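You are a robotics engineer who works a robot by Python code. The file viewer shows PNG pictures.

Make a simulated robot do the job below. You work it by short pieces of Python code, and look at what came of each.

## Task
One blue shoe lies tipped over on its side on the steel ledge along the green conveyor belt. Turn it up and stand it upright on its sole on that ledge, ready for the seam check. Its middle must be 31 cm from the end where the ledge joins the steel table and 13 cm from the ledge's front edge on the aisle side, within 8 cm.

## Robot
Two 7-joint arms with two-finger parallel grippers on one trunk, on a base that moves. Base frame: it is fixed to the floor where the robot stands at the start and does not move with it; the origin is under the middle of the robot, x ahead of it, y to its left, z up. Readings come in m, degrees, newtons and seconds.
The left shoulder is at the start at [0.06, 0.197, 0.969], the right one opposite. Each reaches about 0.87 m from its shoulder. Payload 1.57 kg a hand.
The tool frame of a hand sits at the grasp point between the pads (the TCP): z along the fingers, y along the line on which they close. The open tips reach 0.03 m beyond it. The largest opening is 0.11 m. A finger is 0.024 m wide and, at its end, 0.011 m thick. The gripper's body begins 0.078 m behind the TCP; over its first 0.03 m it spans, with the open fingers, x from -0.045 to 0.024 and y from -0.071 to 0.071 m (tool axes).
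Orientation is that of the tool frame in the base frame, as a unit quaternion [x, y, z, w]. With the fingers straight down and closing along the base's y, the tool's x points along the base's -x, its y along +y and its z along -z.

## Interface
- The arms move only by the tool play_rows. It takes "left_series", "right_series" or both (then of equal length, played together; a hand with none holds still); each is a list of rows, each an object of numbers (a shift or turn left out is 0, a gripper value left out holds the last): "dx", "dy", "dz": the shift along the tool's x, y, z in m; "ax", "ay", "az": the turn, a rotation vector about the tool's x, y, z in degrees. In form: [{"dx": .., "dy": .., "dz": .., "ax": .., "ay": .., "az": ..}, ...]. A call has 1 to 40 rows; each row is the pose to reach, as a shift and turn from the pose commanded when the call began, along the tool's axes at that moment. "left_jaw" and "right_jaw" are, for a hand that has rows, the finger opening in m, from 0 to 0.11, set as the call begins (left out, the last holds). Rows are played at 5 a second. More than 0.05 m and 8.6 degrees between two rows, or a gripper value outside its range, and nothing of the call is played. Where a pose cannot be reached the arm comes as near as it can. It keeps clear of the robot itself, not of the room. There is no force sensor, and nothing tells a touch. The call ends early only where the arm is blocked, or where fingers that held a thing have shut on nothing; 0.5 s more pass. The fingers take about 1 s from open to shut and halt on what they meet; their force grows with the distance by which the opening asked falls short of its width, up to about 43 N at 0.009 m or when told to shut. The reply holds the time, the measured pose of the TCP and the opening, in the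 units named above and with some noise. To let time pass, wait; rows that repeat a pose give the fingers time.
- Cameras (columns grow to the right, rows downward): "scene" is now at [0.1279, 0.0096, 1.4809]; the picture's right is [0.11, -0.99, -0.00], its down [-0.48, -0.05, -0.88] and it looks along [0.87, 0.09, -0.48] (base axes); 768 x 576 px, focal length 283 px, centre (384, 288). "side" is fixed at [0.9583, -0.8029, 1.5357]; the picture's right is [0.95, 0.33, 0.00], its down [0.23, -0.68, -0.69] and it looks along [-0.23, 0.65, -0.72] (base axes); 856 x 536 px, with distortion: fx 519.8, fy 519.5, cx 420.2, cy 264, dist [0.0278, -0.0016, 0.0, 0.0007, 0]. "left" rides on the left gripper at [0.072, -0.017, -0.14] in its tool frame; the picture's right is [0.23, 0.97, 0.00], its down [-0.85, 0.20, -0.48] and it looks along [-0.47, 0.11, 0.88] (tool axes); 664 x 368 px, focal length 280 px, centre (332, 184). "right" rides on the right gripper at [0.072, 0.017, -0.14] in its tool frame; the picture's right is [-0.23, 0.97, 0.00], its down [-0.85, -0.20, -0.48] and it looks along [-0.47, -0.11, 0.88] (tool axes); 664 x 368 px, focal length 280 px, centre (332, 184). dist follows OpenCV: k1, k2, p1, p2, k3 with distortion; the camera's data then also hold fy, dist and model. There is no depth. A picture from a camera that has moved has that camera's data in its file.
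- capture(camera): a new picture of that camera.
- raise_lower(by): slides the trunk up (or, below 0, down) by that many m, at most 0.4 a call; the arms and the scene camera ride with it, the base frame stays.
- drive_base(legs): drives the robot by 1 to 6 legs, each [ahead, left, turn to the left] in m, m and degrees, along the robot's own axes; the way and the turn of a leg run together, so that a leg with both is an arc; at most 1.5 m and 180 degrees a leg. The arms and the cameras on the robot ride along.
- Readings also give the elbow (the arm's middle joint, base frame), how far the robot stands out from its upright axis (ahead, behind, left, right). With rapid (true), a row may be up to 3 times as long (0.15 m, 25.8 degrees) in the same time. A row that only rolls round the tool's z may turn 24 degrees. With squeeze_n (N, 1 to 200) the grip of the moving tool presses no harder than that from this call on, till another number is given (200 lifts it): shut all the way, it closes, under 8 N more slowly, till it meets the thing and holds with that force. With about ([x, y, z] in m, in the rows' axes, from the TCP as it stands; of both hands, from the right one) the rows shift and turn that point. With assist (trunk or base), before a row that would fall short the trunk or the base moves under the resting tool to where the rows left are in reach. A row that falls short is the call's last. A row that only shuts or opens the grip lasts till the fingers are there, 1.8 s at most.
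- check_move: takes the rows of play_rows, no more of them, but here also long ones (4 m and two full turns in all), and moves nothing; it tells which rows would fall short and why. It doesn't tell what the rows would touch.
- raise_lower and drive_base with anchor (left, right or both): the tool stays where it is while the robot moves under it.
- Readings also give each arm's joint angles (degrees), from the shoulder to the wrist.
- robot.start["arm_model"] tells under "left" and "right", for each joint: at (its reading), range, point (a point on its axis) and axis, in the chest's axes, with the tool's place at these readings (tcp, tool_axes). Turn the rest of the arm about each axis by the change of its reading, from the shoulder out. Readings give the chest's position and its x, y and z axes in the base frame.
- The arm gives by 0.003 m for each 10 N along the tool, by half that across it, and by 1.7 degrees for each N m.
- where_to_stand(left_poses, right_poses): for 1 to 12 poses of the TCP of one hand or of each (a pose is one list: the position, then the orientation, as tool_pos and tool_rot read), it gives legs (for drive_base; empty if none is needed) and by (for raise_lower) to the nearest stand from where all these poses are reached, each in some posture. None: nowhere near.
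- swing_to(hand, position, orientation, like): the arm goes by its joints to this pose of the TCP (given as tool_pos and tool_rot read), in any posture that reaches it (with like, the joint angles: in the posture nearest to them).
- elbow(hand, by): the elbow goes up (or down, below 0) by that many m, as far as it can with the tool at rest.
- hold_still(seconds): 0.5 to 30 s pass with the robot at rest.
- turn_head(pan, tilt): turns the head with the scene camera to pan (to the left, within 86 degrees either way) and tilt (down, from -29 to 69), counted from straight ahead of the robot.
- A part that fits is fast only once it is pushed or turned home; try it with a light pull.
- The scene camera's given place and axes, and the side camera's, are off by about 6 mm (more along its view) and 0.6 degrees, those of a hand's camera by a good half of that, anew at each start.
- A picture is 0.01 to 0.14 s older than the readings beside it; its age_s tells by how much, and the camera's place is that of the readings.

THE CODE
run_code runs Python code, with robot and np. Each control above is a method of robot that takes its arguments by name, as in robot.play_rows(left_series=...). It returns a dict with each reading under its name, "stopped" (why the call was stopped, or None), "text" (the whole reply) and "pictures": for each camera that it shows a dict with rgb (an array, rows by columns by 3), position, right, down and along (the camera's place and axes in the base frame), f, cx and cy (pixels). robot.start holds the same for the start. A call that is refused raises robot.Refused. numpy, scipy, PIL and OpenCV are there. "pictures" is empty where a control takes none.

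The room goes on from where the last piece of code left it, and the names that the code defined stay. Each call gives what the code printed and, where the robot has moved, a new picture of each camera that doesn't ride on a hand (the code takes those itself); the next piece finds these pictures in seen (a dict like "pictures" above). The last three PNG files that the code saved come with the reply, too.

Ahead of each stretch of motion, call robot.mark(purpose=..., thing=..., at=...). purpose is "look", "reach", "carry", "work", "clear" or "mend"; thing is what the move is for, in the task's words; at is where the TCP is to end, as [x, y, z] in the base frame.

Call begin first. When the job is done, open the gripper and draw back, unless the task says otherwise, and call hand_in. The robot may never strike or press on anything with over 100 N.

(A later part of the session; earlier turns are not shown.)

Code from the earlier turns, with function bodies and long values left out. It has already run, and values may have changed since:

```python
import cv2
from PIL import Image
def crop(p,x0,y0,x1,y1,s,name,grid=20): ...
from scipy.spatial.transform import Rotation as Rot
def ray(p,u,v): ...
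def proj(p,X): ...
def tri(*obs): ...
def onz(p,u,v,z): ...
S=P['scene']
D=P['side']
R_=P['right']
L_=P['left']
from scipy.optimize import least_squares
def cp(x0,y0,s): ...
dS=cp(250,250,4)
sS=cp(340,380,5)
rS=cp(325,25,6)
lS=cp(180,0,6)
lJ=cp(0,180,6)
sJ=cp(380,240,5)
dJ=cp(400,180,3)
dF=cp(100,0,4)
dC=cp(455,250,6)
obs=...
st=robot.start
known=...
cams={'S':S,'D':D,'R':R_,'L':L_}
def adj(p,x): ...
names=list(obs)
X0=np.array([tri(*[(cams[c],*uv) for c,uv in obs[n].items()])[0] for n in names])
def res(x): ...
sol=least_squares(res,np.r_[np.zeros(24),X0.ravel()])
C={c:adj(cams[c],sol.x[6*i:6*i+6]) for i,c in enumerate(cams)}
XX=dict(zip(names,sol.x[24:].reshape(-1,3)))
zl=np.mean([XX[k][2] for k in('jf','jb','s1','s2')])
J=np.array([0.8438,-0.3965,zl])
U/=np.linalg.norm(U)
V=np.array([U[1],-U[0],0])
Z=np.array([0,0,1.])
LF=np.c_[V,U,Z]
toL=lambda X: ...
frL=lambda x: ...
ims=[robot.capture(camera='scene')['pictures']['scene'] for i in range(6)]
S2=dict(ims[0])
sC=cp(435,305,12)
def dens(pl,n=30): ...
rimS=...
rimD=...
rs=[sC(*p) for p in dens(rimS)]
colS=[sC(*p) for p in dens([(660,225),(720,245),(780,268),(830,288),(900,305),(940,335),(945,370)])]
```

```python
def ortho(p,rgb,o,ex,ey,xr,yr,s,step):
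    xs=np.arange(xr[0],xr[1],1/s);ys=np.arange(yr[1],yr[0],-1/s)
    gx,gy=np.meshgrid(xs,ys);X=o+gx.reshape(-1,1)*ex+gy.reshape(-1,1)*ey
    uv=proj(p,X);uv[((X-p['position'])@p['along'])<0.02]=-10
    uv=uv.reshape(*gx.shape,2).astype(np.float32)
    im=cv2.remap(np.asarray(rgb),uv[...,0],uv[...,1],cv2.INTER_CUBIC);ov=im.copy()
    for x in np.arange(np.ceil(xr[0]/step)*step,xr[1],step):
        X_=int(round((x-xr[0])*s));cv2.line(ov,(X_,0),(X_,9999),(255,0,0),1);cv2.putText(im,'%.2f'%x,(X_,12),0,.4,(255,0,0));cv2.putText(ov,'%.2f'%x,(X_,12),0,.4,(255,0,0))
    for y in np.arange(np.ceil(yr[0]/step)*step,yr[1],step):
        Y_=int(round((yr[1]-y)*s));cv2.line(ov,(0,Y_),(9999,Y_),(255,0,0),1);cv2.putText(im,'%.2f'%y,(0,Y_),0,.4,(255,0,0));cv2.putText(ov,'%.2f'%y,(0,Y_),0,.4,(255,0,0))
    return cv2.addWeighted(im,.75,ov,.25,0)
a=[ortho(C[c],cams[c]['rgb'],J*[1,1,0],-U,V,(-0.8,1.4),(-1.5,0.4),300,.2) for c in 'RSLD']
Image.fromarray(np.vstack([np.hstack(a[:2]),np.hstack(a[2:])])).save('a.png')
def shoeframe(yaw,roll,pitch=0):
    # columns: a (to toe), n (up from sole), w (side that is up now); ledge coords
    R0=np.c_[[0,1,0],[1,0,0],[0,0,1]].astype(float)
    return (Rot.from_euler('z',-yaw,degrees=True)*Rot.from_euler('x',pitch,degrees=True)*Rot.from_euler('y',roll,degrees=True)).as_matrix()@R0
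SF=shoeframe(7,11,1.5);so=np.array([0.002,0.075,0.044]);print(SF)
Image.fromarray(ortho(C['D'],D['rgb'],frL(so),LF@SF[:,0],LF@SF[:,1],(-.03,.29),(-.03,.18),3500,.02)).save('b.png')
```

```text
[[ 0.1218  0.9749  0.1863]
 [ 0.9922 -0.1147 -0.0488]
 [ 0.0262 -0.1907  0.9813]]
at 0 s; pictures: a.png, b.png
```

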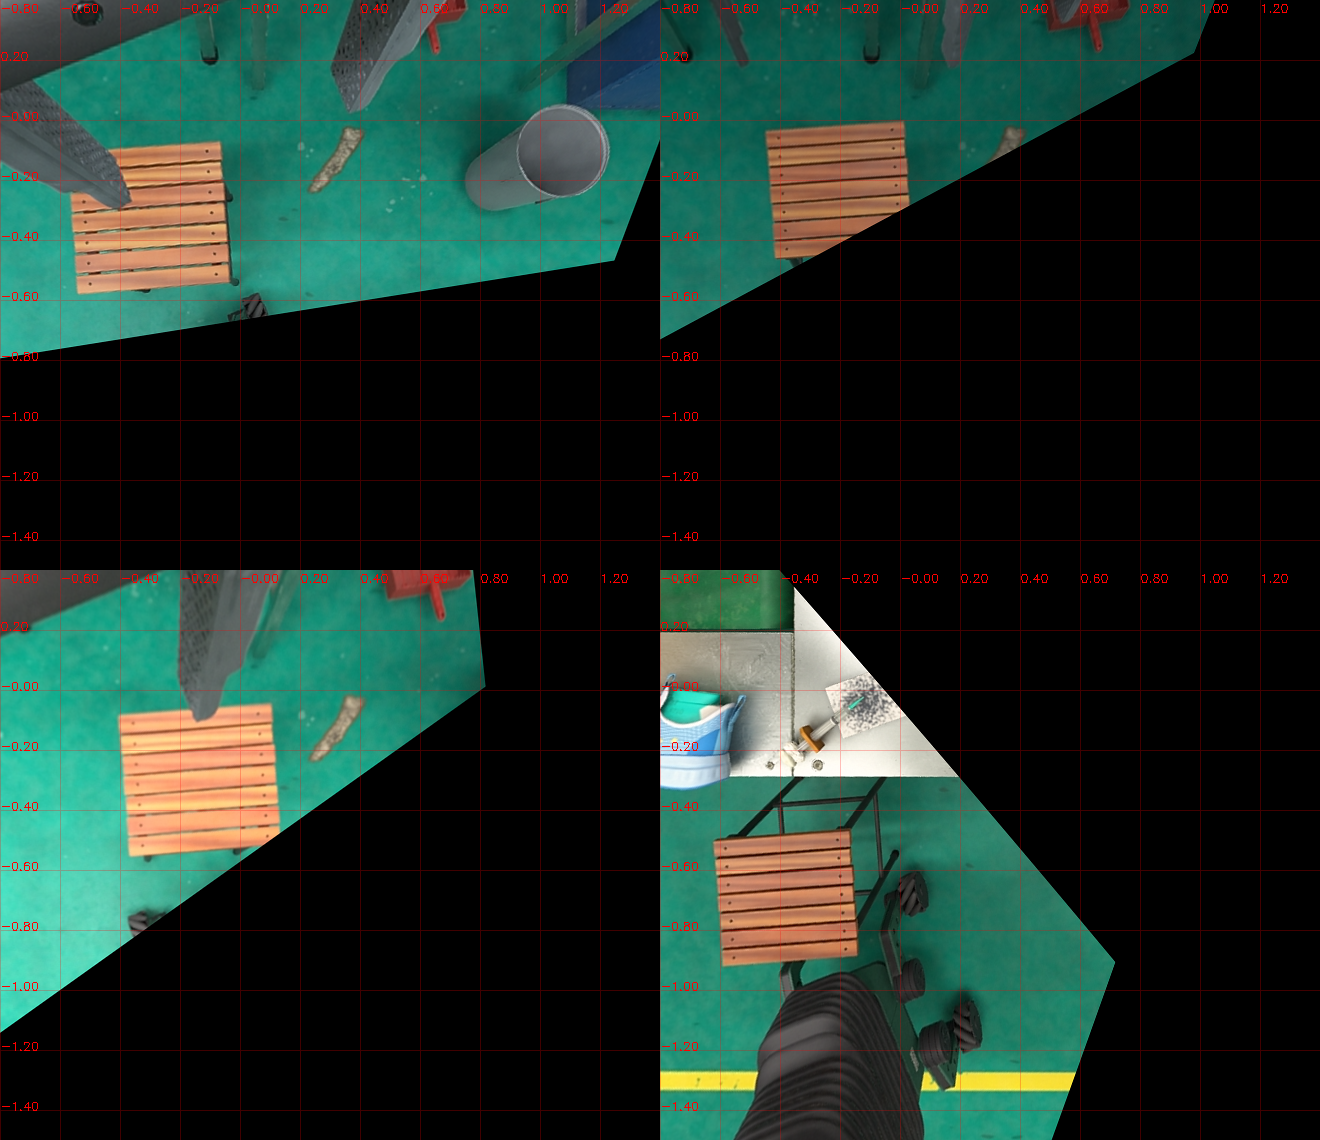

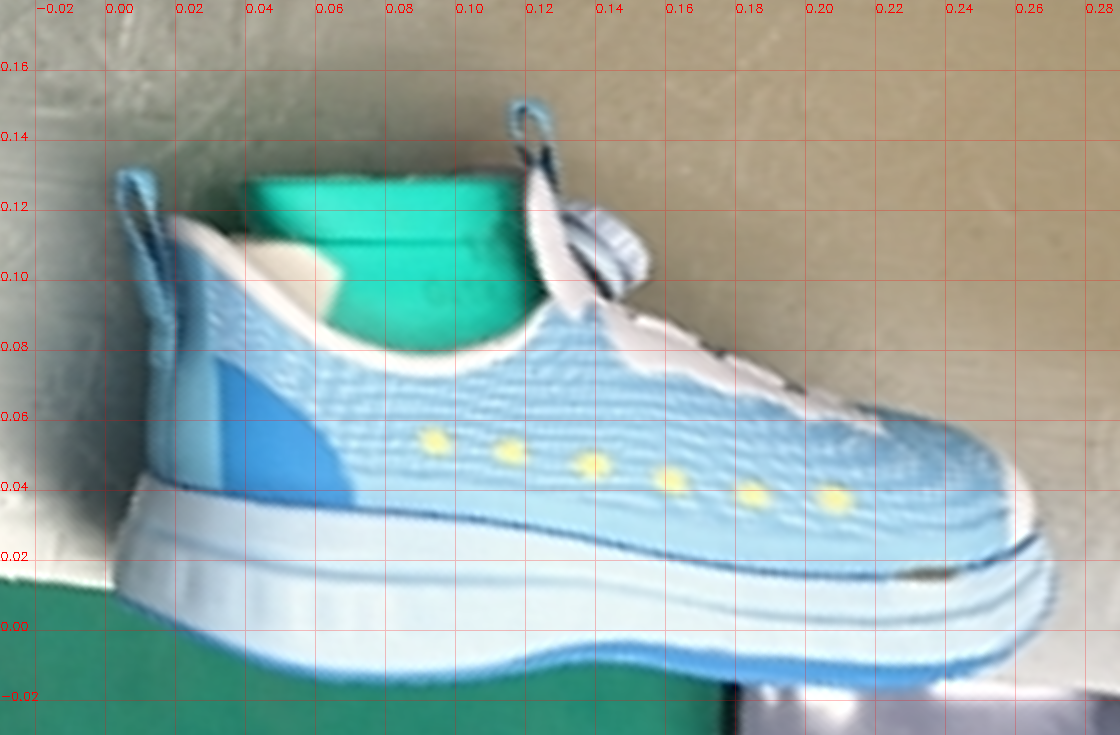

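```python
AM=robot.start['arm_model']['left']
def fk(q):
    R=np.eye(3);t=np.zeros(3);pts=[]
    for i in range(7):
        p=np.array(AM['point'][i]);ax=np.array(AM['axis'][i]);ax=ax/np.linalg.norm(ax)
        pts.append(R@p+t)
        r=Rot.from_rotvec(ax*np.radians(q[i]-AM['at'][i])).as_matrix()
        t=t+R@(p-r@p);R=R@r
    return R@np.array(AM['tcp'])+t,R@np.array(AM['tool_axes']).T,pts
rng=np.array(AM['range'])
def ik(p,Rm,q0):
    f=lambda q:(lambda a:np.r_[(a[0]-p)*1000,Rot.from_matrix(a[1]@Rm.T).as_rotvec()*200,(q-q0)*0.01])(fk(q))
    s=least_squares(f,np.clip(q0,rng[:,0]+1.1,rng[:,1]-1.1),bounds=(rng[:,0]+1,rng[:,1]-1));return s.x,np.linalg.norm(s.fun[:6])
def toolR(SF): return np.c_[-SF[:,0],-SF[:,1],-SF[:,2]]
print(np.linalg.det(toolR(SF)))
g=so+SF@[0.177,0.045,0.018];print(g)
SFf=shoeframe(0,-64)
way=[(g+SF[:,2]*.11,toolR(SF)),(g,toolR(SF)),(np.array([.11,.30,.09]),toolR(shoeframe(3,-25))),(np.array([.135,.36,.07]),toolR(SFf)),(np.array([.04,.36,.09]),toolR(SFf)),(np.array([-.03,.30,.2]),toolR(shoeframe(-10,-50)))]
for vc,dz in((-.48,0),(-.42,0),(-.42,.1),(-.38,0),(-.38,.1)):
    ch=np.array([vc,-.355,.967+dz-zl]);q=np.array(AM['at']);print(vc,dz)
    for p,Rm in way:
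        q,e=ik(p-ch,Rm,q);print('  ',q.round(0),round(e,1),(fk(q)[2][3]+ch).round(2))
stool=np.array([toL(p)[:2] for p in([.335,-.188,0],[.435,.117,0],[.72,.024,0],[.62,-.28,0],[.335,-.188,0])]);stool=dens(stool)
def clear(v,u,h,pts):
    c,s=np.cos(h),np.sin(h);d=pts-[v,u];x=d@[c,s];y=d@[-s,c]
    return np.hypot(np.maximum(abs(x)-.30,0),np.maximum(abs(y)-.297,0)).min()
for leg in([-.09,-.395,-22.4],[-.11,-.39,-22.4]):
  for mode in(0,1):
    v,u,h=-.929,.046,np.radians(22.4);h0=h;cl=[]
    for i in range(100):
        hh=h if mode==0 else h0
        v+=(leg[0]*np.cos(hh)-leg[1]*np.sin(hh))/100;u+=(leg[0]*np.sin(hh)+leg[1]*np.cos(hh))/100;h+=np.radians(leg[2])/100;cl.append(clear(v,u,h,stool))
    print(leg,mode,round(v,3),round(u,3),np.array(cl[::10]).round(3))
```

```text
1.0000000000000007
[0.0708 0.2446 0.0577]
-0.48 0
   [ 37.  63.  20.  13. -28.  99.  48.] 62.9 [-0.18  0.01  0.28]
   [ 40.  73.  34.  13. -42.  96.  49.] 34.5 [-0.17  0.02  0.23]
   [ 53.  73.  57.  13. -37.  78.  45.] 15.1 [-0.21  0.07  0.23]
   [ 71.  86.  79.  29. -23.  48.  24.] 0.0 [-0.29  0.12  0.18]
   [ 94.  80.  80.  60. -23.  41.  27.] 0.0 [-0.41  0.15  0.21]
   [108.  48.  76.  83. -20.  40.  54.] 0.0 [-0.46  0.08  0.36]
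-0.42 0
   [ 39.  62.  12.  13. -21. 105.  44.] 33.3 [-0.13  0.02  0.28]
   [ 41.  72.  15.  13. -24. 102.  44.] 4.4 [-0.12  0.04  0.23]
   [61. 59. 30. 38. -7. 70. 40.] 0.0 [-0.21  0.08  0.3 ]
   [84. 74. 59. 52.  8. 39. 11.] 0.0 [-0.3   0.14  0.23]
   [101.  68.  63.  70.   9.  40.   7.] 0.0 [-0.39  0.14  0.26]
   [113.  35.  62.  90.  13.  41.  27.] 0.0 [-0.41  0.03  0.41]
-0.42 0.1
   [ 38.  71.   4.  13. -13. 100.  44.] 13.6 [-0.12  0.03  0.33]
   [ 40.  72.   4.  30. -13.  85.  46.] 0.0 [-0.13  0.04  0.32]
   [60. 62. 20. 49.  3. 55. 33.] 0.0 [-0.2   0.09  0.38]
   [81. 83. 52. 49. 18. 37. -4.] 0.0 [-0.29  0.15  0.28]
   [98. 77. 55. 68. 18. 36. -9.] 0.0 [-0.38  0.15  0.32]
   [108.  40.  52.  98.  24.  29.  10.] 0.0 [-0.4   0.06  0.49]
-0.38 0
   [ 41.  61.   6.  13. -15. 109.  41.] 14.0 [-0.1   0.03  0.28]
   [ 44.  55.   6.  44. -14.  87.  44.] 0.0 [-0.12  0.03  0.31]
   [63. 50. 20. 53.  6. 64. 32.] 0.0 [-0.19  0.07  0.34]
   [88. 68. 49. 61. 25. 40. -1.] 0.0 [-0.28  0.14  0.26]
   [103.  62.  53.  74.  26.  43.  -6.] 0.0 [-0.36  0.13  0.29]
   [114.  28.  52.  93.  30.  46.  12.] 0.0 [-0.36  0.    0.43]
-0.38 0.1
   [ 37.  61. -10.  33.  -1.  93.  41.] 0.0 [-0.1   0.02  0.39]
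   [ 37.  61. -10.  53.  -1.  73.  41.] 0.0 [-0.1   0.02  0.38]
   [58. 55.  7. 61. 20. 52. 22.] 0.0 [-0.17  0.07  0.41]
   [ 83.  76.  38.  58.  41.  40. -18.] 0.0 [-0.26  0.15  0.31]
   [ 97.  68.  40.  73.  41.  42. -24.] 0.0 [-0.34  0.14  0.35]
   [105.  33.  38. 101.  45.  37.  -9.] 0.0 [-0.35  0.03  0.51]
[-0.09, -0.395, -22.4] 0 -0.94 -0.356 [0.035 0.05  0.062 0.073 0.082 0.089 0.093 0.095 0.095 0.094]
[-0.09, -0.395, -22.4] 1 -0.862 -0.353 [0.035 0.049 0.059 0.066 0.069 0.068 0.064 0.056 0.044 0.03 ]
[-0.11, -0.39, -22.4] 0 -0.96 -0.355 [0.035 0.052 0.067 0.08  0.09  0.099 0.105 0.11  0.112 0.112]
[-0.11, -0.39, -22.4] 1 -0.882 -0.356 [0.035 0.051 0.063 0.072 0.078 0.079 0.077 0.071 0.061 0.049]
at 0 s; pictures: none, as the robot has not moved
```

```python
robot.mark(purpose='look',thing='aisle floor on the way to the ledge',at=list(st['left_tool_pos']))
r=robot.turn_head(pan=-50,tilt=55);print(r['text'])
```

```text
t: 1.6
left_tool_pos: [0.4444, 0.0723, 1.0832]
left_tool_rot: [0.001, 1.0, 0.001, 0.0]
left_width: 0.1099
left_joint angles: [-12.5, 11.7, 6.9, 73.5, -1.4, 94.9, 19.1]
left_elbow: [0.1528, 0.1716, 1.2684]
right_tool_pos: [0.3777, -0.2444, 1.0634]
right_tool_rot: [0.0, 1.0, 0.0, -0.001]
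right_width: 0.11
right_joint angles: [6.2, -4.7, -2.1, 96.4, -0.2, 88.4, -8.3]
right_elbow: [0.0709, -0.2021, 1.2835]
trunk travel left (down, up): [-0.464, 0.526]
robot x, y, heading: [0.0019, -0.0011, 0.1]
stands out: [0.491, 0.33, 0.297, 0.316]
chest position: [0.0016, 0.0001, 0.9671]
chest axes: [[1.0, 0.0, -0.0015], [0.0, 1.0, 0.0005], [0.0015, -0.0005, 1.0]]
head pan, tilt: [-50.0, 55.0]
at 2 s; pictures: scene, side
```

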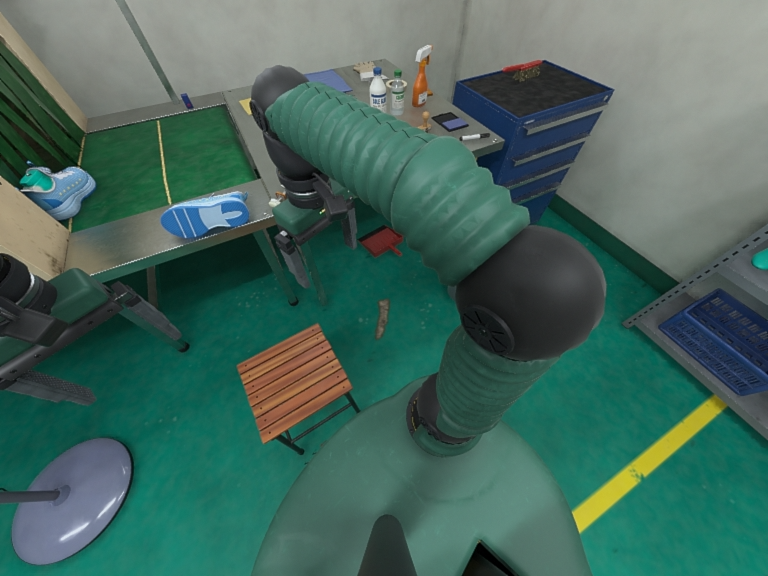

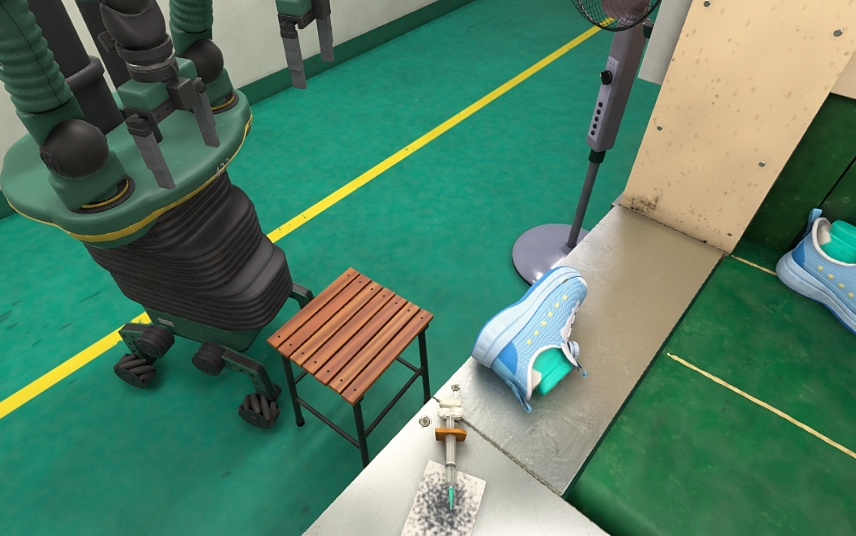

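```python
S3=seen['scene']
print('shelf',toL(onz(S3,627,326,0)),'bottles',toL(onz(S3,379,111,zl)),toL(onz(S3,398,114,zl)),toL(onz(S3,425,131,zl)))
robot.mark(purpose='reach',thing='blue shoe',at=[float(x) for x in frL(g)])
r=robot.drive_base(legs=[[-.10,-.393,-22.4]]);print(r['text'])
x,y,h=r['robot x, y, heading'];print(toL([x,y,0]),h+22.31)
```

```text
shelf [-0.8184 -1.5466 -0.8042] bottles [ 0.5026 -0.6521  0.    ] [ 0.4323 -0.7189  0.    ] [ 0.234  -0.7463  0.    ]
t: 4.6
left_tool_pos: [0.2605, -0.4728, 1.0834]
left_tool_rot: [0.199, 0.98, 0.001, -0.001]
left_width: 0.1099
left_joint angles: [-12.5, 11.7, 6.9, 73.5, -1.4, 94.9, 19.1]
left_elbow: [0.0338, -0.2699, 1.2679]
right_tool_pos: [0.0763, -0.7378, 1.062]
right_tool_rot: [0.198, 0.98, 0.001, -0.001]
right_width: 0.11
right_joint angles: [6.2, -4.7, -2.2, 96.4, -0.2, 88.4, -8.3]
right_elbow: [-0.1892, -0.5762, 1.2821]
trunk travel left (down, up): [-0.464, 0.526]
robot x, y, heading: [-0.1776, -0.3677, -23.0]
stands out: [0.491, 0.33, 0.304, 0.317]
chest position: [-0.1752, -0.3668, 0.9682]
chest axes: [[0.9209, -0.3898, -0.0016], [0.3898, 0.9209, 0.001], [0.0011, -0.0015, 1.0]]
head pan, tilt: [-50.0, 55.0]
[-0.9559 -0.3611 -0.8042] -0.6900000000000013
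at 5 s; pictures: scene, side
```

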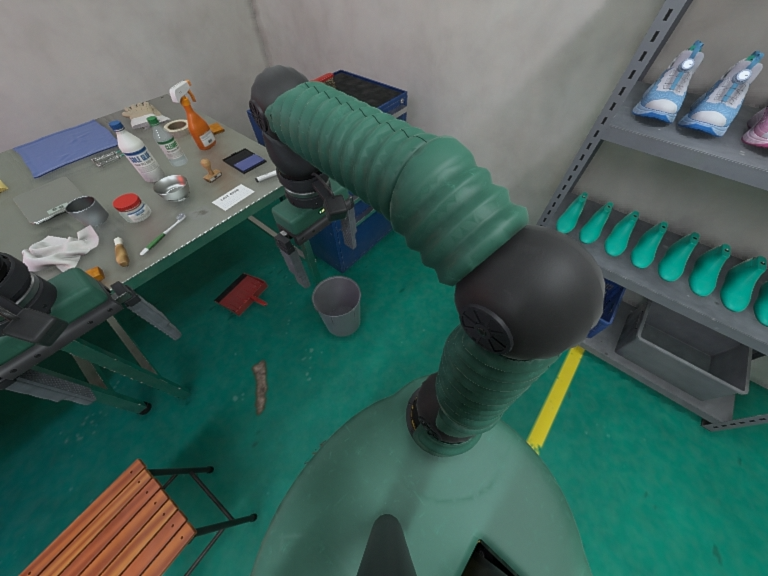

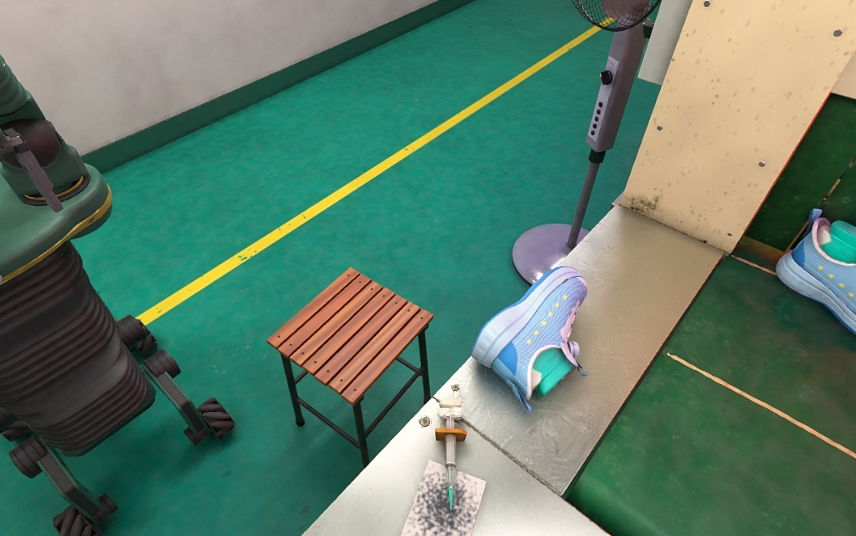

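```python
S4=seen['scene']
print('bucket rim left',toL(onz(S4,314,291,.265)),toL(onz(S4,313,300,.265)),'rim right',toL(onz(S4,360,303,.265)),'foot',toL(onz(S4,345,336,0)),toL(onz(S4,331,332,0)),toL(onz(S4,359,326,0)))
print('stool feet',toL(onz(S4,212,470,0)),toL(onz(S4,255,517,0)),'seat',toL(onz(S4,138,460,.454)),toL(onz(S4,194,532,.454)))
print('patch',toL(onz(S4,259,414,0)),toL(onz(S4,260,363,0)))
print('bottles',[toL(onz(S4,*p,zl)) for p in((151,177),(178,162),(206,146))])
print('left wheel',toL(onz(C['D'],234,424,.06)))
crop(S4,220,260,400,430,5,'a.png')
```

```text
bucket rim left [-0.0949 -0.8156 -0.5392] [-0.131  -0.7759 -0.5392] rim right [-0.3214 -0.9097 -0.5392] foot [-0.2769 -0.8077 -0.8042] [-0.1993 -0.7756 -0.8042] [-0.2953 -0.9028 -0.8042]
stool feet [-0.2715  0.0064 -0.8042] [-0.5451 -0.015  -0.8042] seat [-0.2684 -0.0013 -0.3502] [-0.5499 -0.0206 -0.3502]
patch [-0.242  -0.2581 -0.8042] [-0.0399 -0.4137 -0.8042]
bottles [array([ 0.4101, -0.5992,  0.    ]), array([ 0.4272, -0.7148, -0.    ]), array([ 0.4502, -0.8506,  0.    ])]
left wheel [-0.6603 -0.1301 -0.7442]
at 5 s; pictures: a.png
```

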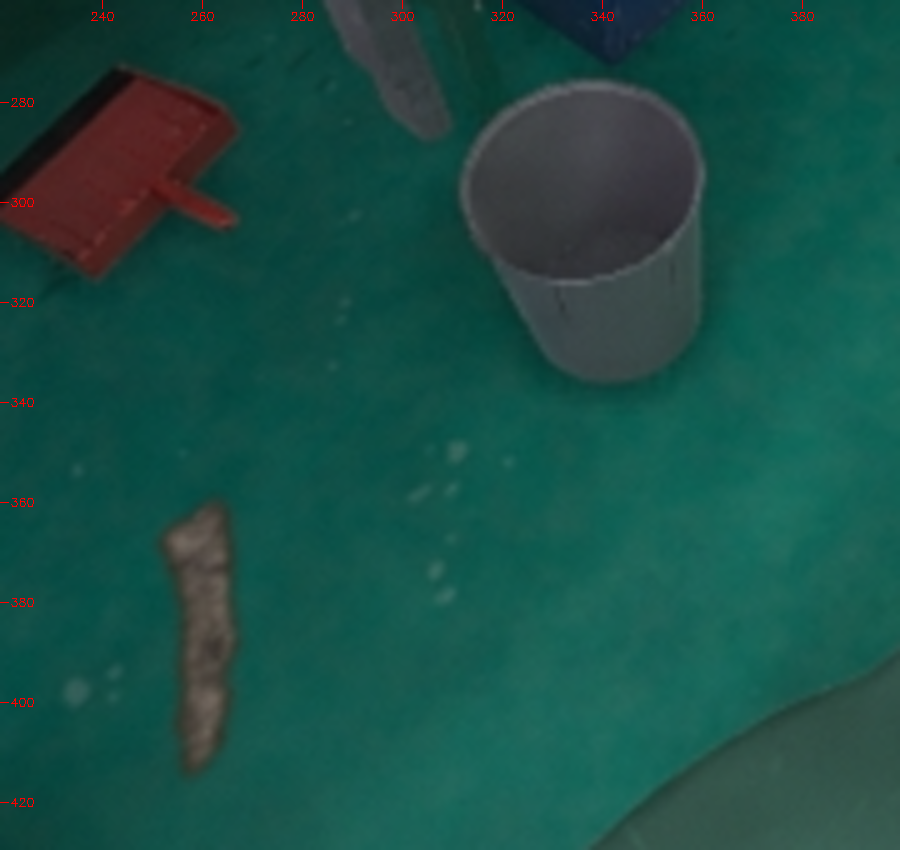

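```python
robot.mark(purpose='reach',thing='blue shoe',at=[float(x) for x in frL(g)])
r=robot.drive_base(legs=[[.595,-.007,0]]);print(r['stopped'])
x,y,h=r['robot x, y, heading'];print(toL([x,y,0]),h+22.31)
if not r['stopped']:
    r=robot.raise_lower(by=.12)
    r=robot.turn_head(pan=52,tilt=48)
print(r['text'])
```

```text
None
[-0.3633 -0.3712 -0.8042] -0.39000000000000057
t: 12.3
left_tool_pos: [0.8031, -0.7099, 1.204]
left_tool_rot: [0.199, 0.98, 0.001, -0.001]
left_width: 0.1099
left_joint angles: [-12.1, 11.6, 7.4, 73.5, -1.5, 95.0, 19.2]
left_elbow: [0.5746, -0.5045, 1.3851]
right_tool_pos: [0.6166, -0.9761, 1.1834]
right_tool_rot: [0.198, 0.98, 0.0, -0.001]
right_width: 0.11
right_joint angles: [6.2, -4.9, -2.1, 96.5, -0.2, 88.4, -8.3]
right_elbow: [0.3528, -0.8146, 1.4012]
trunk travel left (down, up): [-0.584, 0.406]
robot x, y, heading: [0.3664, -0.6018, -22.7]
stands out: [0.491, 0.323, 0.305, 0.316]
chest position: [0.3678, -0.6044, 1.0872]
chest axes: [[0.9203, -0.3912, -0.0016], [0.3912, 0.9203, 0.0004], [0.0013, -0.001, 1.0]]
head pan, tilt: [51.9, 47.9]
at 12 s; pictures: scene, side
```

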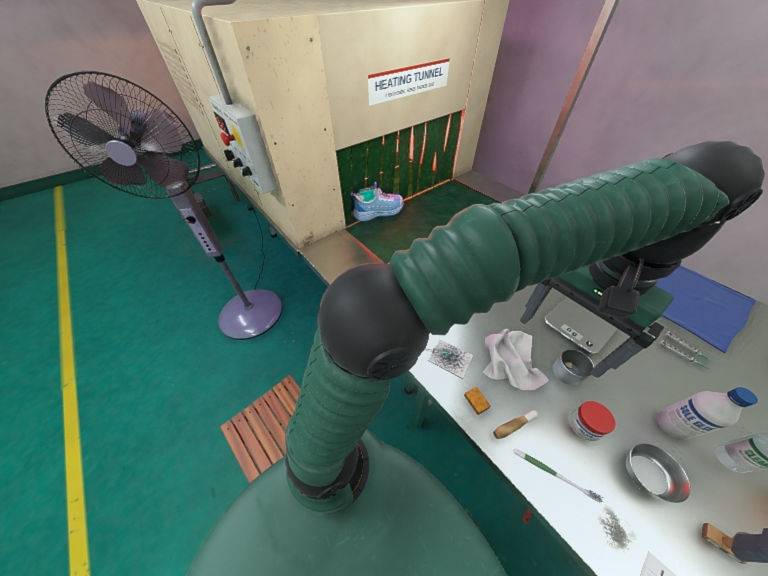

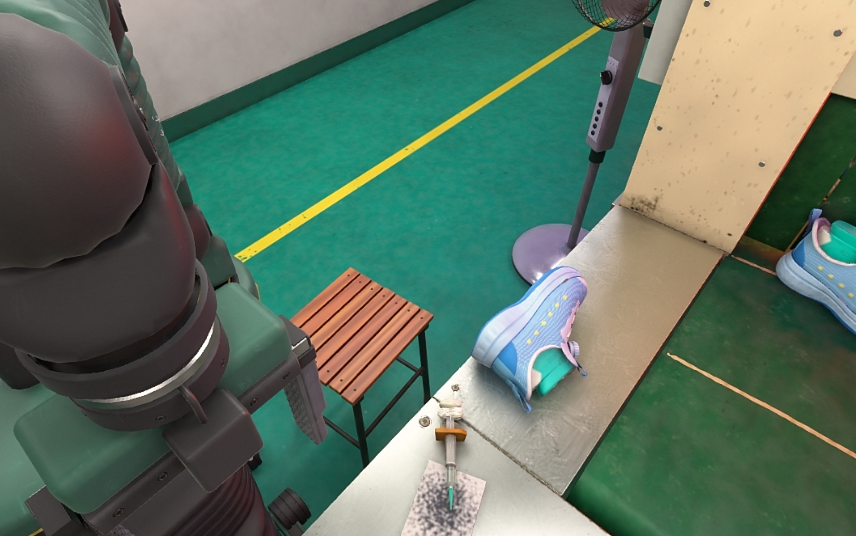

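```python
from scipy.spatial.transform import Slerp
from scipy.interpolate import PchipInterpolator
def cur(r): return toL(r['left_tool_pos']),LF.T@Rot.from_quat(r['left_tool_rot']).as_matrix()
def rows_from(p0,R0,poses):
    out=[]
    for p,Rm in poses:
        d=R0.T@(p-p0);a=Rot.from_matrix(R0.T@Rm).as_rotvec(degrees=True)
        out.append(dict(zip(('dx','dy','dz','ax','ay','az'),map(float,np.r_[d,a]))))
    return out
def ease(n):
    t=(np.arange(n)+.5)/n;v=np.minimum(1,np.minimum(t,1-t)/.25);return np.cumsum(v)/v.sum()
def bez(ps,t):
    ps=[np.array(p,float) for p in ps]
    while len(ps)>1: ps=[a*(1-t)+b*t for a,b in zip(ps[:-1],ps[1:])]
    return ps[0]
def path(ps,R0,R1,n):
    sl=Slerp([0,1],Rot.from_matrix([R0,R1]));return [(bez(ps,t),sl(min(t,1)).as_matrix()) for t in ease(n)]
def steps(p0,R0,poses):
    a=[(p0,R0)]+poses
    return max(np.linalg.norm(x[0]-y[0]) for x,y in zip(a,a[1:])),max(np.degrees(Rot.from_matrix(x[1].T@y[1]).magnitude()) for x,y in zip(a,a[1:]))
S5=seen['scene'];L1=robot.capture(camera='left')['pictures']['left'];r1=r
p0,R0=cur(r)
pre=g+SF[:,2]*.105
poses=path([p0,pre+[0,-.1,.12],pre],R0,toolR(SF),15);print(steps(p0,R0,poses))
rows=rows_from(p0,R0,poses);ck=robot.check_move(left_series=rows);print(ck['text'])
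Image.fromarray(cv2.resize(L1['rgb'],None,fx=2,fy=2,interpolation=cv2.INTER_CUBIC)).save('a.png')
```

```text
(np.float64(0.06818810736059179), np.float64(7.48820091696369))
every row is in reach
at 12 s; pictures: scene, side, a.png
```

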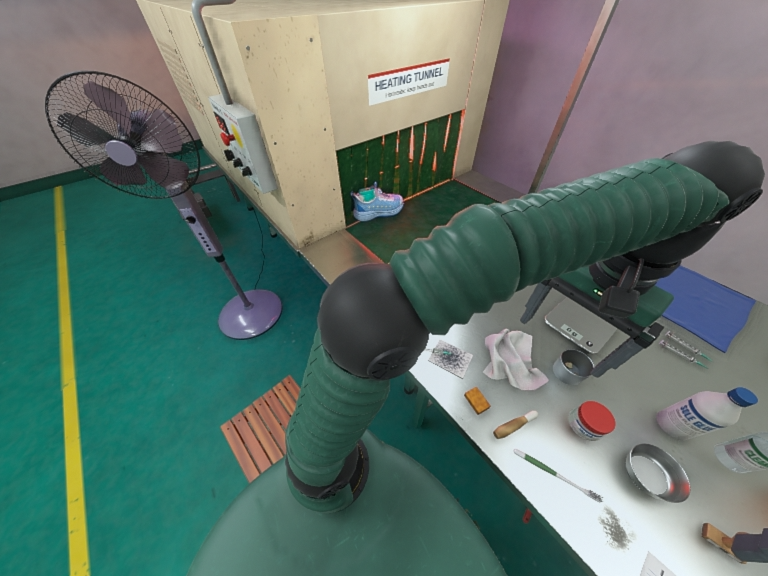

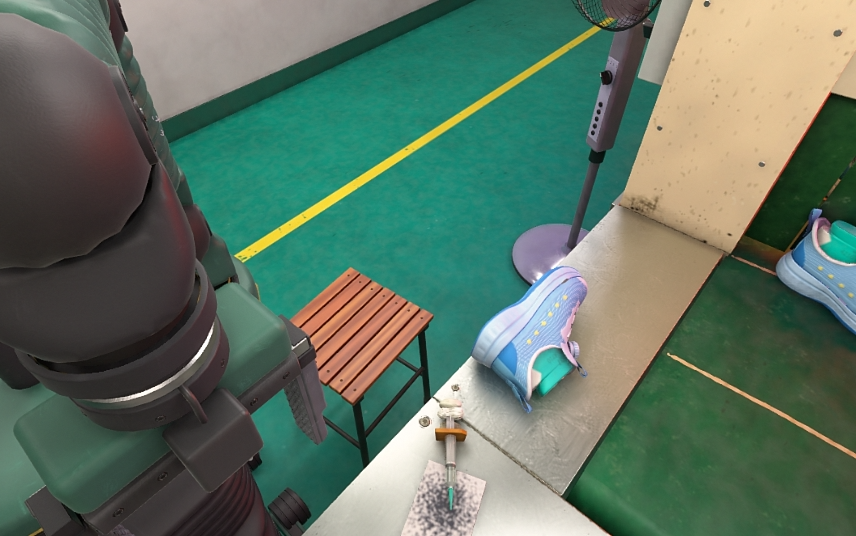

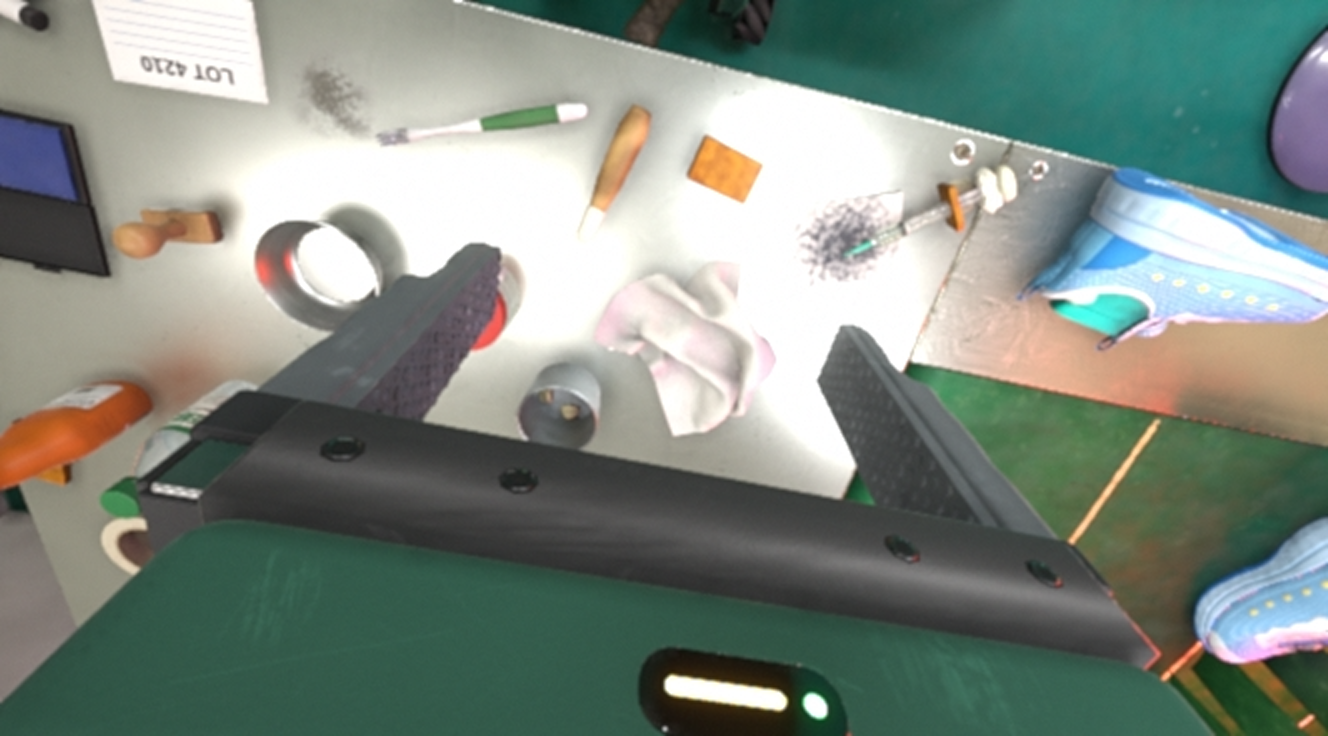

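```python
print([toL(onz(L1,u/2-.25,v/2-.25,zl)) for u,v in((1012,142),(908,361),(1038,170),(963,152))],[toL(XX[k]) for k in('jf','jb','s1','s2')])
poses=path([p0,pre+[0,-.2,.17],pre],R0,toolR(SF),19);print(steps(p0,R0,poses))
robot.mark(purpose='reach',thing='blue shoe',at=[float(x) for x in frL(g)])
r=robot.play_rows(left_series=rows_from(p0,R0,poses),left_jaw=.11);print(r['text']);print(cur(r),pre)
r2=r;L2=robot.capture(camera='left')['pictures']['left']
Image.fromarray(cv2.resize(L2['rgb'],None,fx=2,fy=2,interpolation=cv2.INTER_CUBIC)).save('a.png')
D2=robot.capture(camera='side')['pictures']['side'];crop(D2,440,150,680,430,4,'b.png')
crop(L1,440,55,664,220,6,'c.png')
```

```text
[array([ 0.0022, -0.0025,  0.    ]), array([ 0.2298, -0.0012,  0.    ]), array([0.019, 0.033, 0.   ]), array([ 0.0195, -0.0417,  0.    ])] [array([-0.0009,  0.0007, -0.0018]), array([0.2267, 0.0002, 0.0016]), array([0.0158, 0.0359, 0.0006]), array([ 0.0165, -0.0393, -0.0004])]
(np.float64(0.04573381948005853), np.float64(5.915033983854964))
t: 17.2
left_tool_pos: [1.0175, -0.2082, 0.9658]
left_tool_rot: [-0.502, 0.859, 0.088, -0.039]
left_width: 0.1099
left_joint angles: [35.7, 58.9, -21.7, 42.4, 8.9, 86.0, 34.4]
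left_elbow: [0.7684, -0.3698, 1.2236]
right_tool_pos: [0.6185, -0.9748, 1.184]
right_tool_rot: [0.2, 0.98, -0.001, -0.001]
right_width: 0.11
right_joint angles: [6.3, -4.8, -2.2, 96.5, -0.2, 88.4, -8.4]
right_elbow: [0.3528, -0.8146, 1.4012]
left joints allow a turn about the tool's z of: [220.0, -150.0]
trunk travel left (down, up): [-0.584, 0.406]
robot x, y, heading: [0.3664, -0.6018, -22.7]
stands out: [0.549, 0.323, 0.661, 0.314]
chest position: [0.3681, -0.6023, 1.0884]
chest axes: [[0.9203, -0.3911, -0.0018], [0.3911, 0.9203, -0.0013], [0.0022, 0.0005, 1.0]]
head pan, tilt: [51.9, 47.9]
(array([0.0892, 0.2401, 0.1616]), array([[-0.1254, -0.9744, -0.1864],
       [-0.9919,  0.1191,  0.0447],
       [-0.0214,  0.1905, -0.9815]])) [0.0903 0.2395 0.1607]
at 17 s; pictures: scene, side, a.png, b.png, c.png
```

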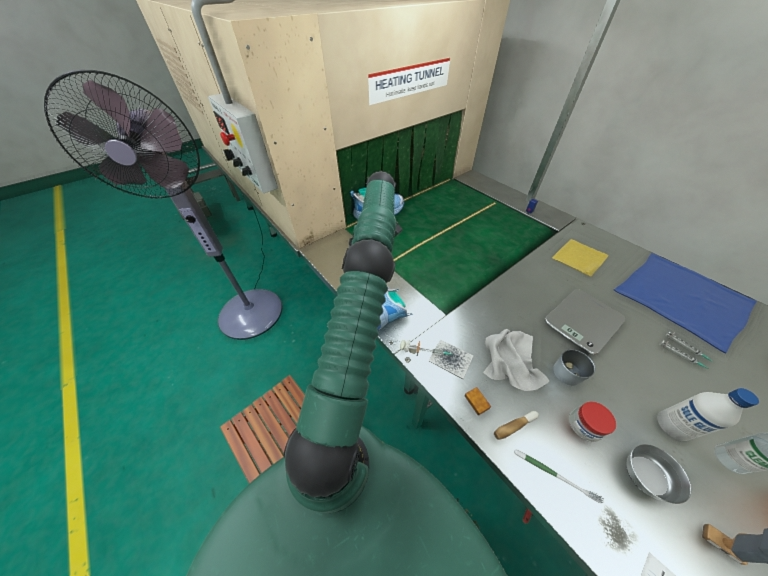

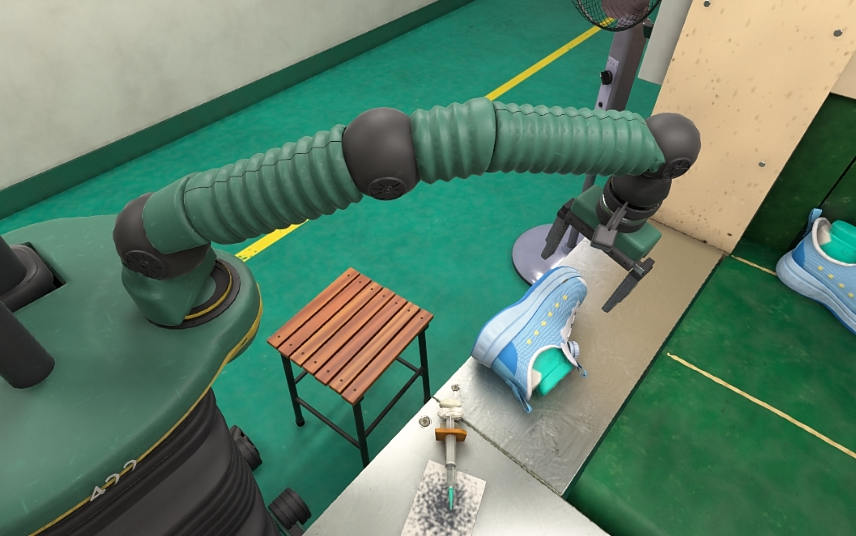

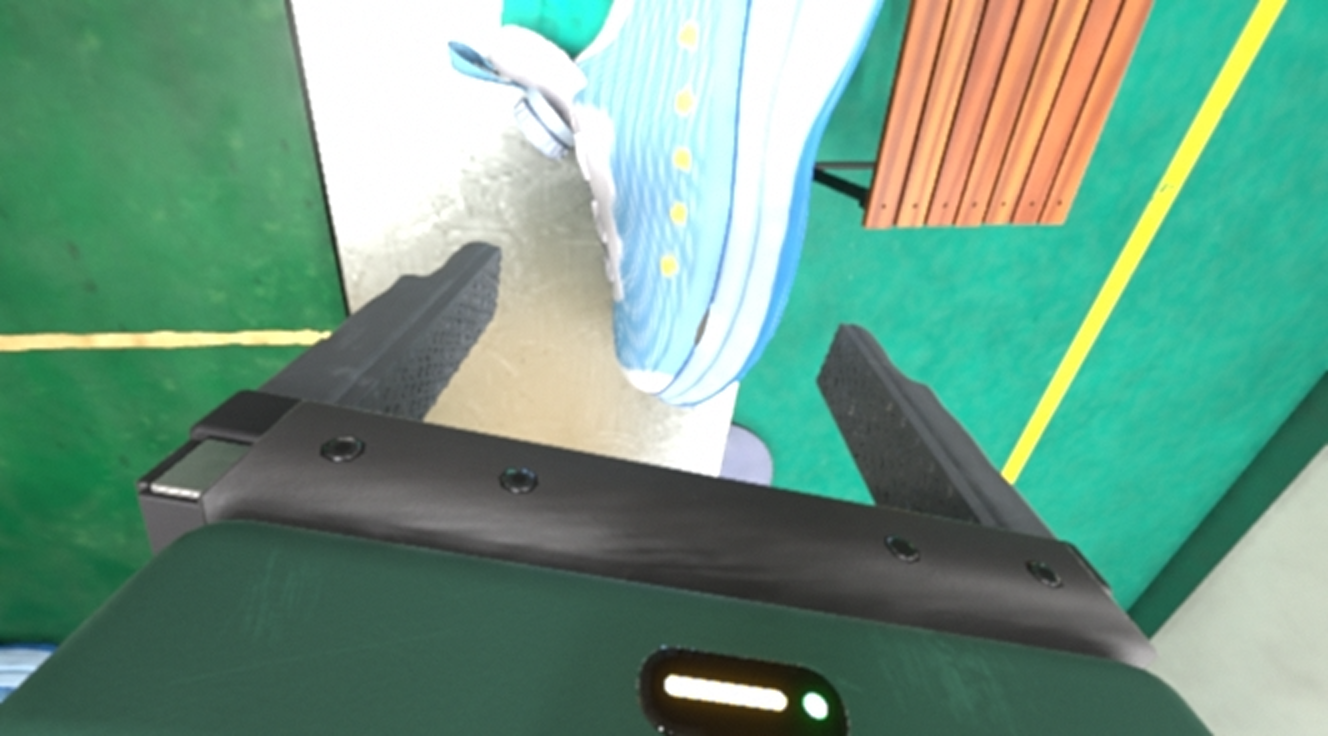

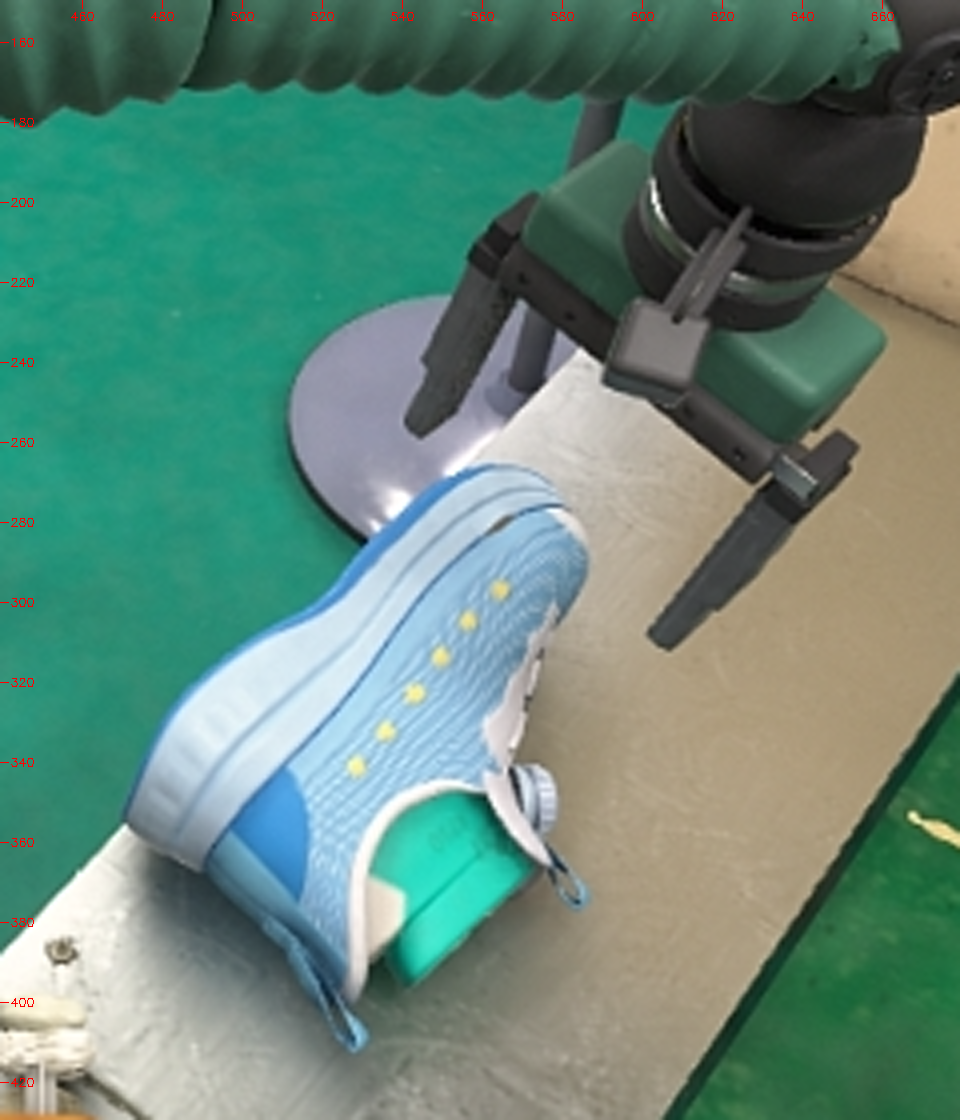

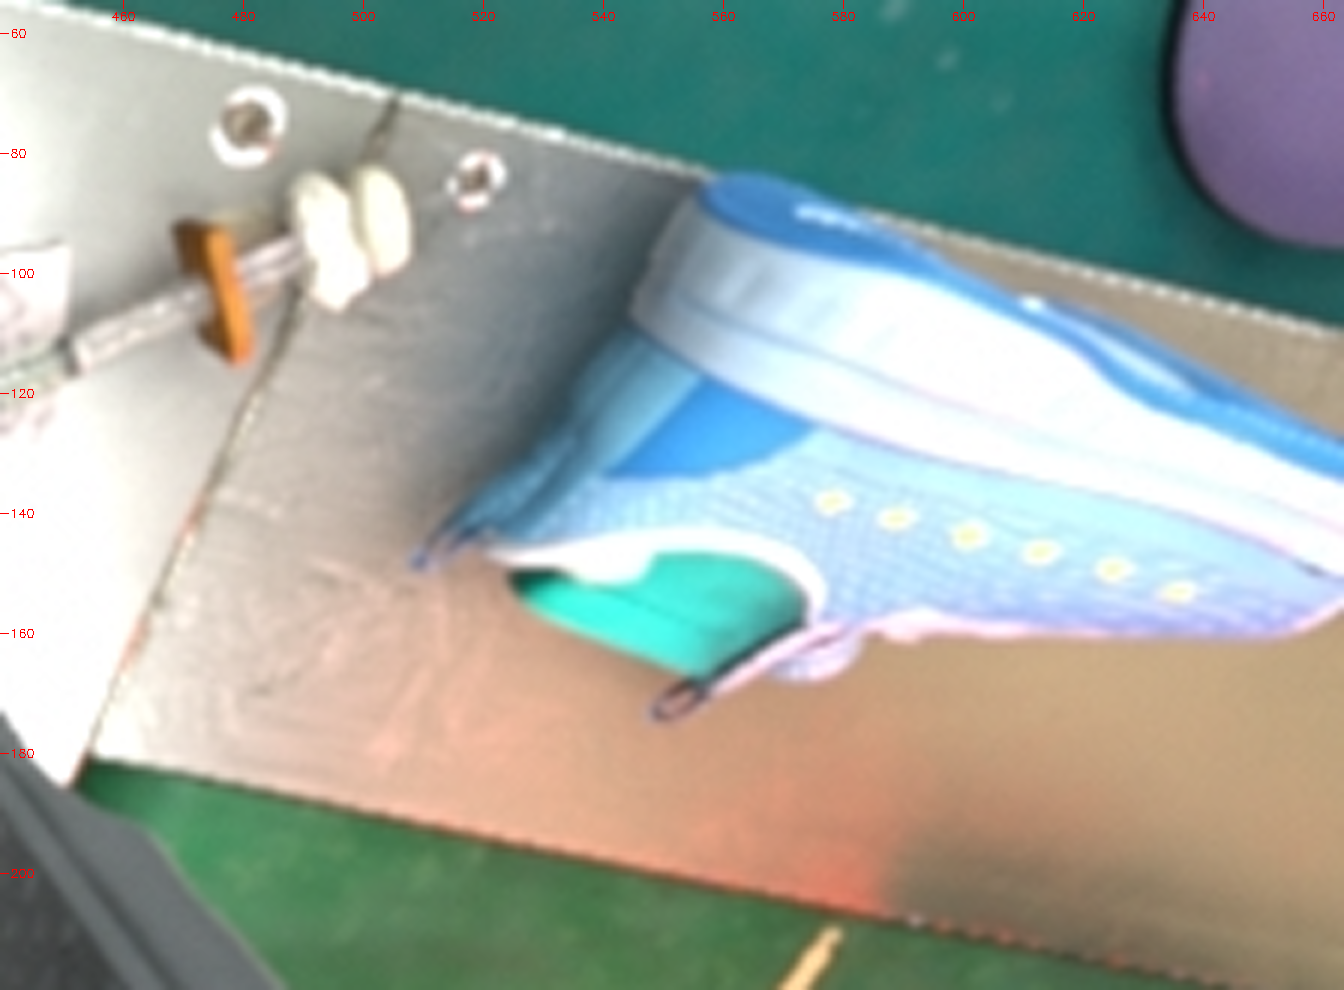

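```python
l1=cp(440,55,6);l2=cp(0,0,2);d2=cp(440,150,4)
obs2={k:dict(v) for k,v in obs.items()}
obs2['jf']['L1']=l1(397,95);obs2['jb']['L1']=l1(88,757);obs2['s1']['L1']=l1(477,181);obs2['s2']['L1']=l1(250,126);obs2['le']['L1']=l1(836,930)
obs2['fl']['L2']=l2(885,207);obs2['nl']['L2']=l2(1059,202);obs2['5l']['L2']=l2(945,205)
dD=[(445,549),(489,498),(533,440),(572,385),(612,332),(660,285)];d1=[(832,502),(897,518),(968,535),(1041,551),(1112,569),(1178,591)];dd2=[None,(689,35),(685,102),(683,159),(679,213),(669,266)]
for i in range(6):
    obs2['dot%d'%i]={'D':dC(*dD[i]),'L1':l1(*d1[i])}
    if dd2[i]:obs2['dot%d'%i]['L2']=l2(*dd2[i])
obs2['tloop']={'D':dC(783,760),'L1':l1(655,716),'L2':l2(450,52)}
obs2['hloop']={'D':dC(450,970),'L1':l1(417,565),'S':sC(995,372)}
obs2['mark']={'D':dC(660,187),'L2':l2(703,326),'L1':l1(1315,569)}
cams2=dict(cams,L1=L1,L2=L2);grp={'S':0,'D':1,'R':2,'L':3,'L1':3,'L2':3}
def adjc(p,x):
    M=np.c_[p['right'],p['down'],p['along']];return adj(p,np.r_[M@x[:3],M@x[3:6]])
Rt=Rot.from_quat(r2['left_tool_rot']).as_matrix();pt=np.array(r2['left_tool_pos'])
known2=known+[('D',pt+Rt@[.012,.055,.03],d2(421,437)),('D',pt+Rt@[.012,-.055,.03],d2(646,634)),('L2',pt+Rt@[.012,-.055,.03],l2(500,248)),('L2',pt+Rt@[.012,.055,.03],l2(840,325)),('L2',pt+Rt@[-.012,.055,.03],l2(818,380))]
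for c,Xn,uv in known2[-5:]: print(c,proj(C['D'] if c=='D' else L2,Xn)[0]-uv)
edges={'f':[('D',dJ(640,80)),('D',dJ(500,228)),('D',dJ(210,533)),('L2',l2(738,390)),('L2',l2(719,472)),('L1',l1(1300,323)),('L1',l1(560,134))],
'b':[('D',dJ(972,220)),('D',d2(900,737)),('D',d2(650,1108)),('L2',l2(293,5)),('L2',l2(351,310)),('L1',l1(880,912)),('L1',l1(1250,985))]}
names2=list(obs2)
X0=np.array([tri(*[(cams2[c],*uv) for c,uv in obs2[n].items()])[0] for n in names2])
def res2(x):
    cs={c:adjc(cams2[c],x[6*i:6*i+6]) for c,i in grp.items()}
    X=x[28:].reshape(-1,3);r=[];z0,vf,vb,sl=x[24:28]
    for i in range(4):
        k=1 if i<2 else .6
        r+=list(x[6*i:6*i+3]/(np.array([.004,.004,.008])*k))+list(x[6*i+3:6*i+6]/(.45*k))
    for n,Xn in zip(names2,X):
        for c,uv in obs2[n].items(): r+=list((proj(cs[c],Xn)[0]-uv)/(1.5 if n in('tloop','hloop','mark') else .5))
    for c,Xn,uv in known2: r+=list((proj(cs[c],Xn)[0]-uv)/(1.5 if c!='S' else 4))
    z=X[:6,2];r+=list((z-z.mean())/.001)
    r+=list((X[6:10,2]-z0)/.002)
    for k,v0 in(('f',vf),('b',vb)):
        for c,uv in edges[k]:
            q=toL(onz(cs[c],*uv,z0));r.append((q[0]-v0-sl*q[1])/.001)
    return np.array(r)
sol=least_squares(res2,np.r_[np.zeros(24),zl,0,.227,0,X0.ravel()],loss='soft_l1')
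print(sol.cost,sol.x[:24].reshape(4,6),sol.x[24:28])
C2={c:adjc(cams2[c],sol.x[6*i:6*i+6]) for c,i in grp.items()};cc=sol.x[:24].reshape(4,6);z0=sol.x[24]
X2=dict(zip(names2,sol.x[28:].reshape(-1,3)))
for k in names2[6:]:print(k,toL(X2[k]),(toL(X2[k])-so)@SF)
for c,Xn,uv in known2[-5:]: print(c,proj(C2[c],Xn)[0]-uv)
a=[ortho(C2[c],cams2[c]['rgb'],frL(so),LF@SF[:,0],LF@SF[:,1],(-.03,.29),(-.03,.17),3000,.02) for c in('L2','D')]
Image.fromarray(np.vstack(a)).save('a.png')
Image.fromarray(ortho(C2['S'],S2['rgb'],frL(so),LF@SF[:,0],LF@SF[:,2],(-.03,.29),(-.08,.08),3500,.02)).save('b.png')
```

```text
D [-1.0134  0.9078]
D [-2.1497 -0.5052]
L2 [0.9508 1.4667]
L2 [-1.1497 -0.0784]
L2 [-2.8377  3.0865]
25.207956821525883 [[-0.0021  0.0023 -0.0109 -0.4348 -0.1411  0.2779]
 [ 0.0017 -0.0037  0.0053  0.0856  0.1818  0.3299]
 [-0.0002  0.0007 -0.0008 -0.1471 -0.018   0.0358]
 [-0.0017  0.0018 -0.0011  0.4739  0.1894  0.0468]] [ 0.8033 -0.0027  0.2233  0.003 ]
jf [-0.002   0.     -0.0029] [-0.0761  0.0136 -0.0431]
jb [ 0.226  -0.      0.0001] [-0.0483  0.2353  0.0023]
s1 [ 0.0149  0.0352 -0.0006] [-0.039   0.0257 -0.0394]
s2 [ 0.0155 -0.04   -0.0015] [-0.1136  0.0351 -0.0366]
le [ 0.2409  0.324  -0.009 ] [ 0.2748  0.2144 -0.0197]
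sy [ 0.1263 -0.1163  0.0117] [-0.1755  0.1493  0.0008]
dot0 [0.0741 0.1387 0.0687] [0.0726 0.0583 0.0346]
dot1 [0.0741 0.1593 0.0698] [0.0931 0.0557 0.0346]
dot2 [0.0735 0.1805 0.0727] [0.1142 0.0522 0.0364]
dot3 [0.0728 0.1997 0.0774] [0.1332 0.0484 0.0399]
dot4 [0.0728 0.219  0.0816] [0.1525 0.0453 0.043 ]
dot5 [0.0746 0.2402 0.0837] [0.1738 0.0443 0.0444]
tloop [0.1623 0.1758 0.0173] [ 0.1189  0.1499 -0.0013]
hloop [0.13   0.0659 0.0196] [0.0059 0.1305 0.0003]
mark [0.0593 0.2625 0.093 ] [0.1943 0.025  0.0496]
D [-0.0597  0.8655]
D [-1.1771 -0.4694]
L2 [3.2838 1.3697]
L2 [-0.2436 -0.392 ]
L2 [-1.8452  2.7073]
at 17 s; pictures: a.png, b.png
```

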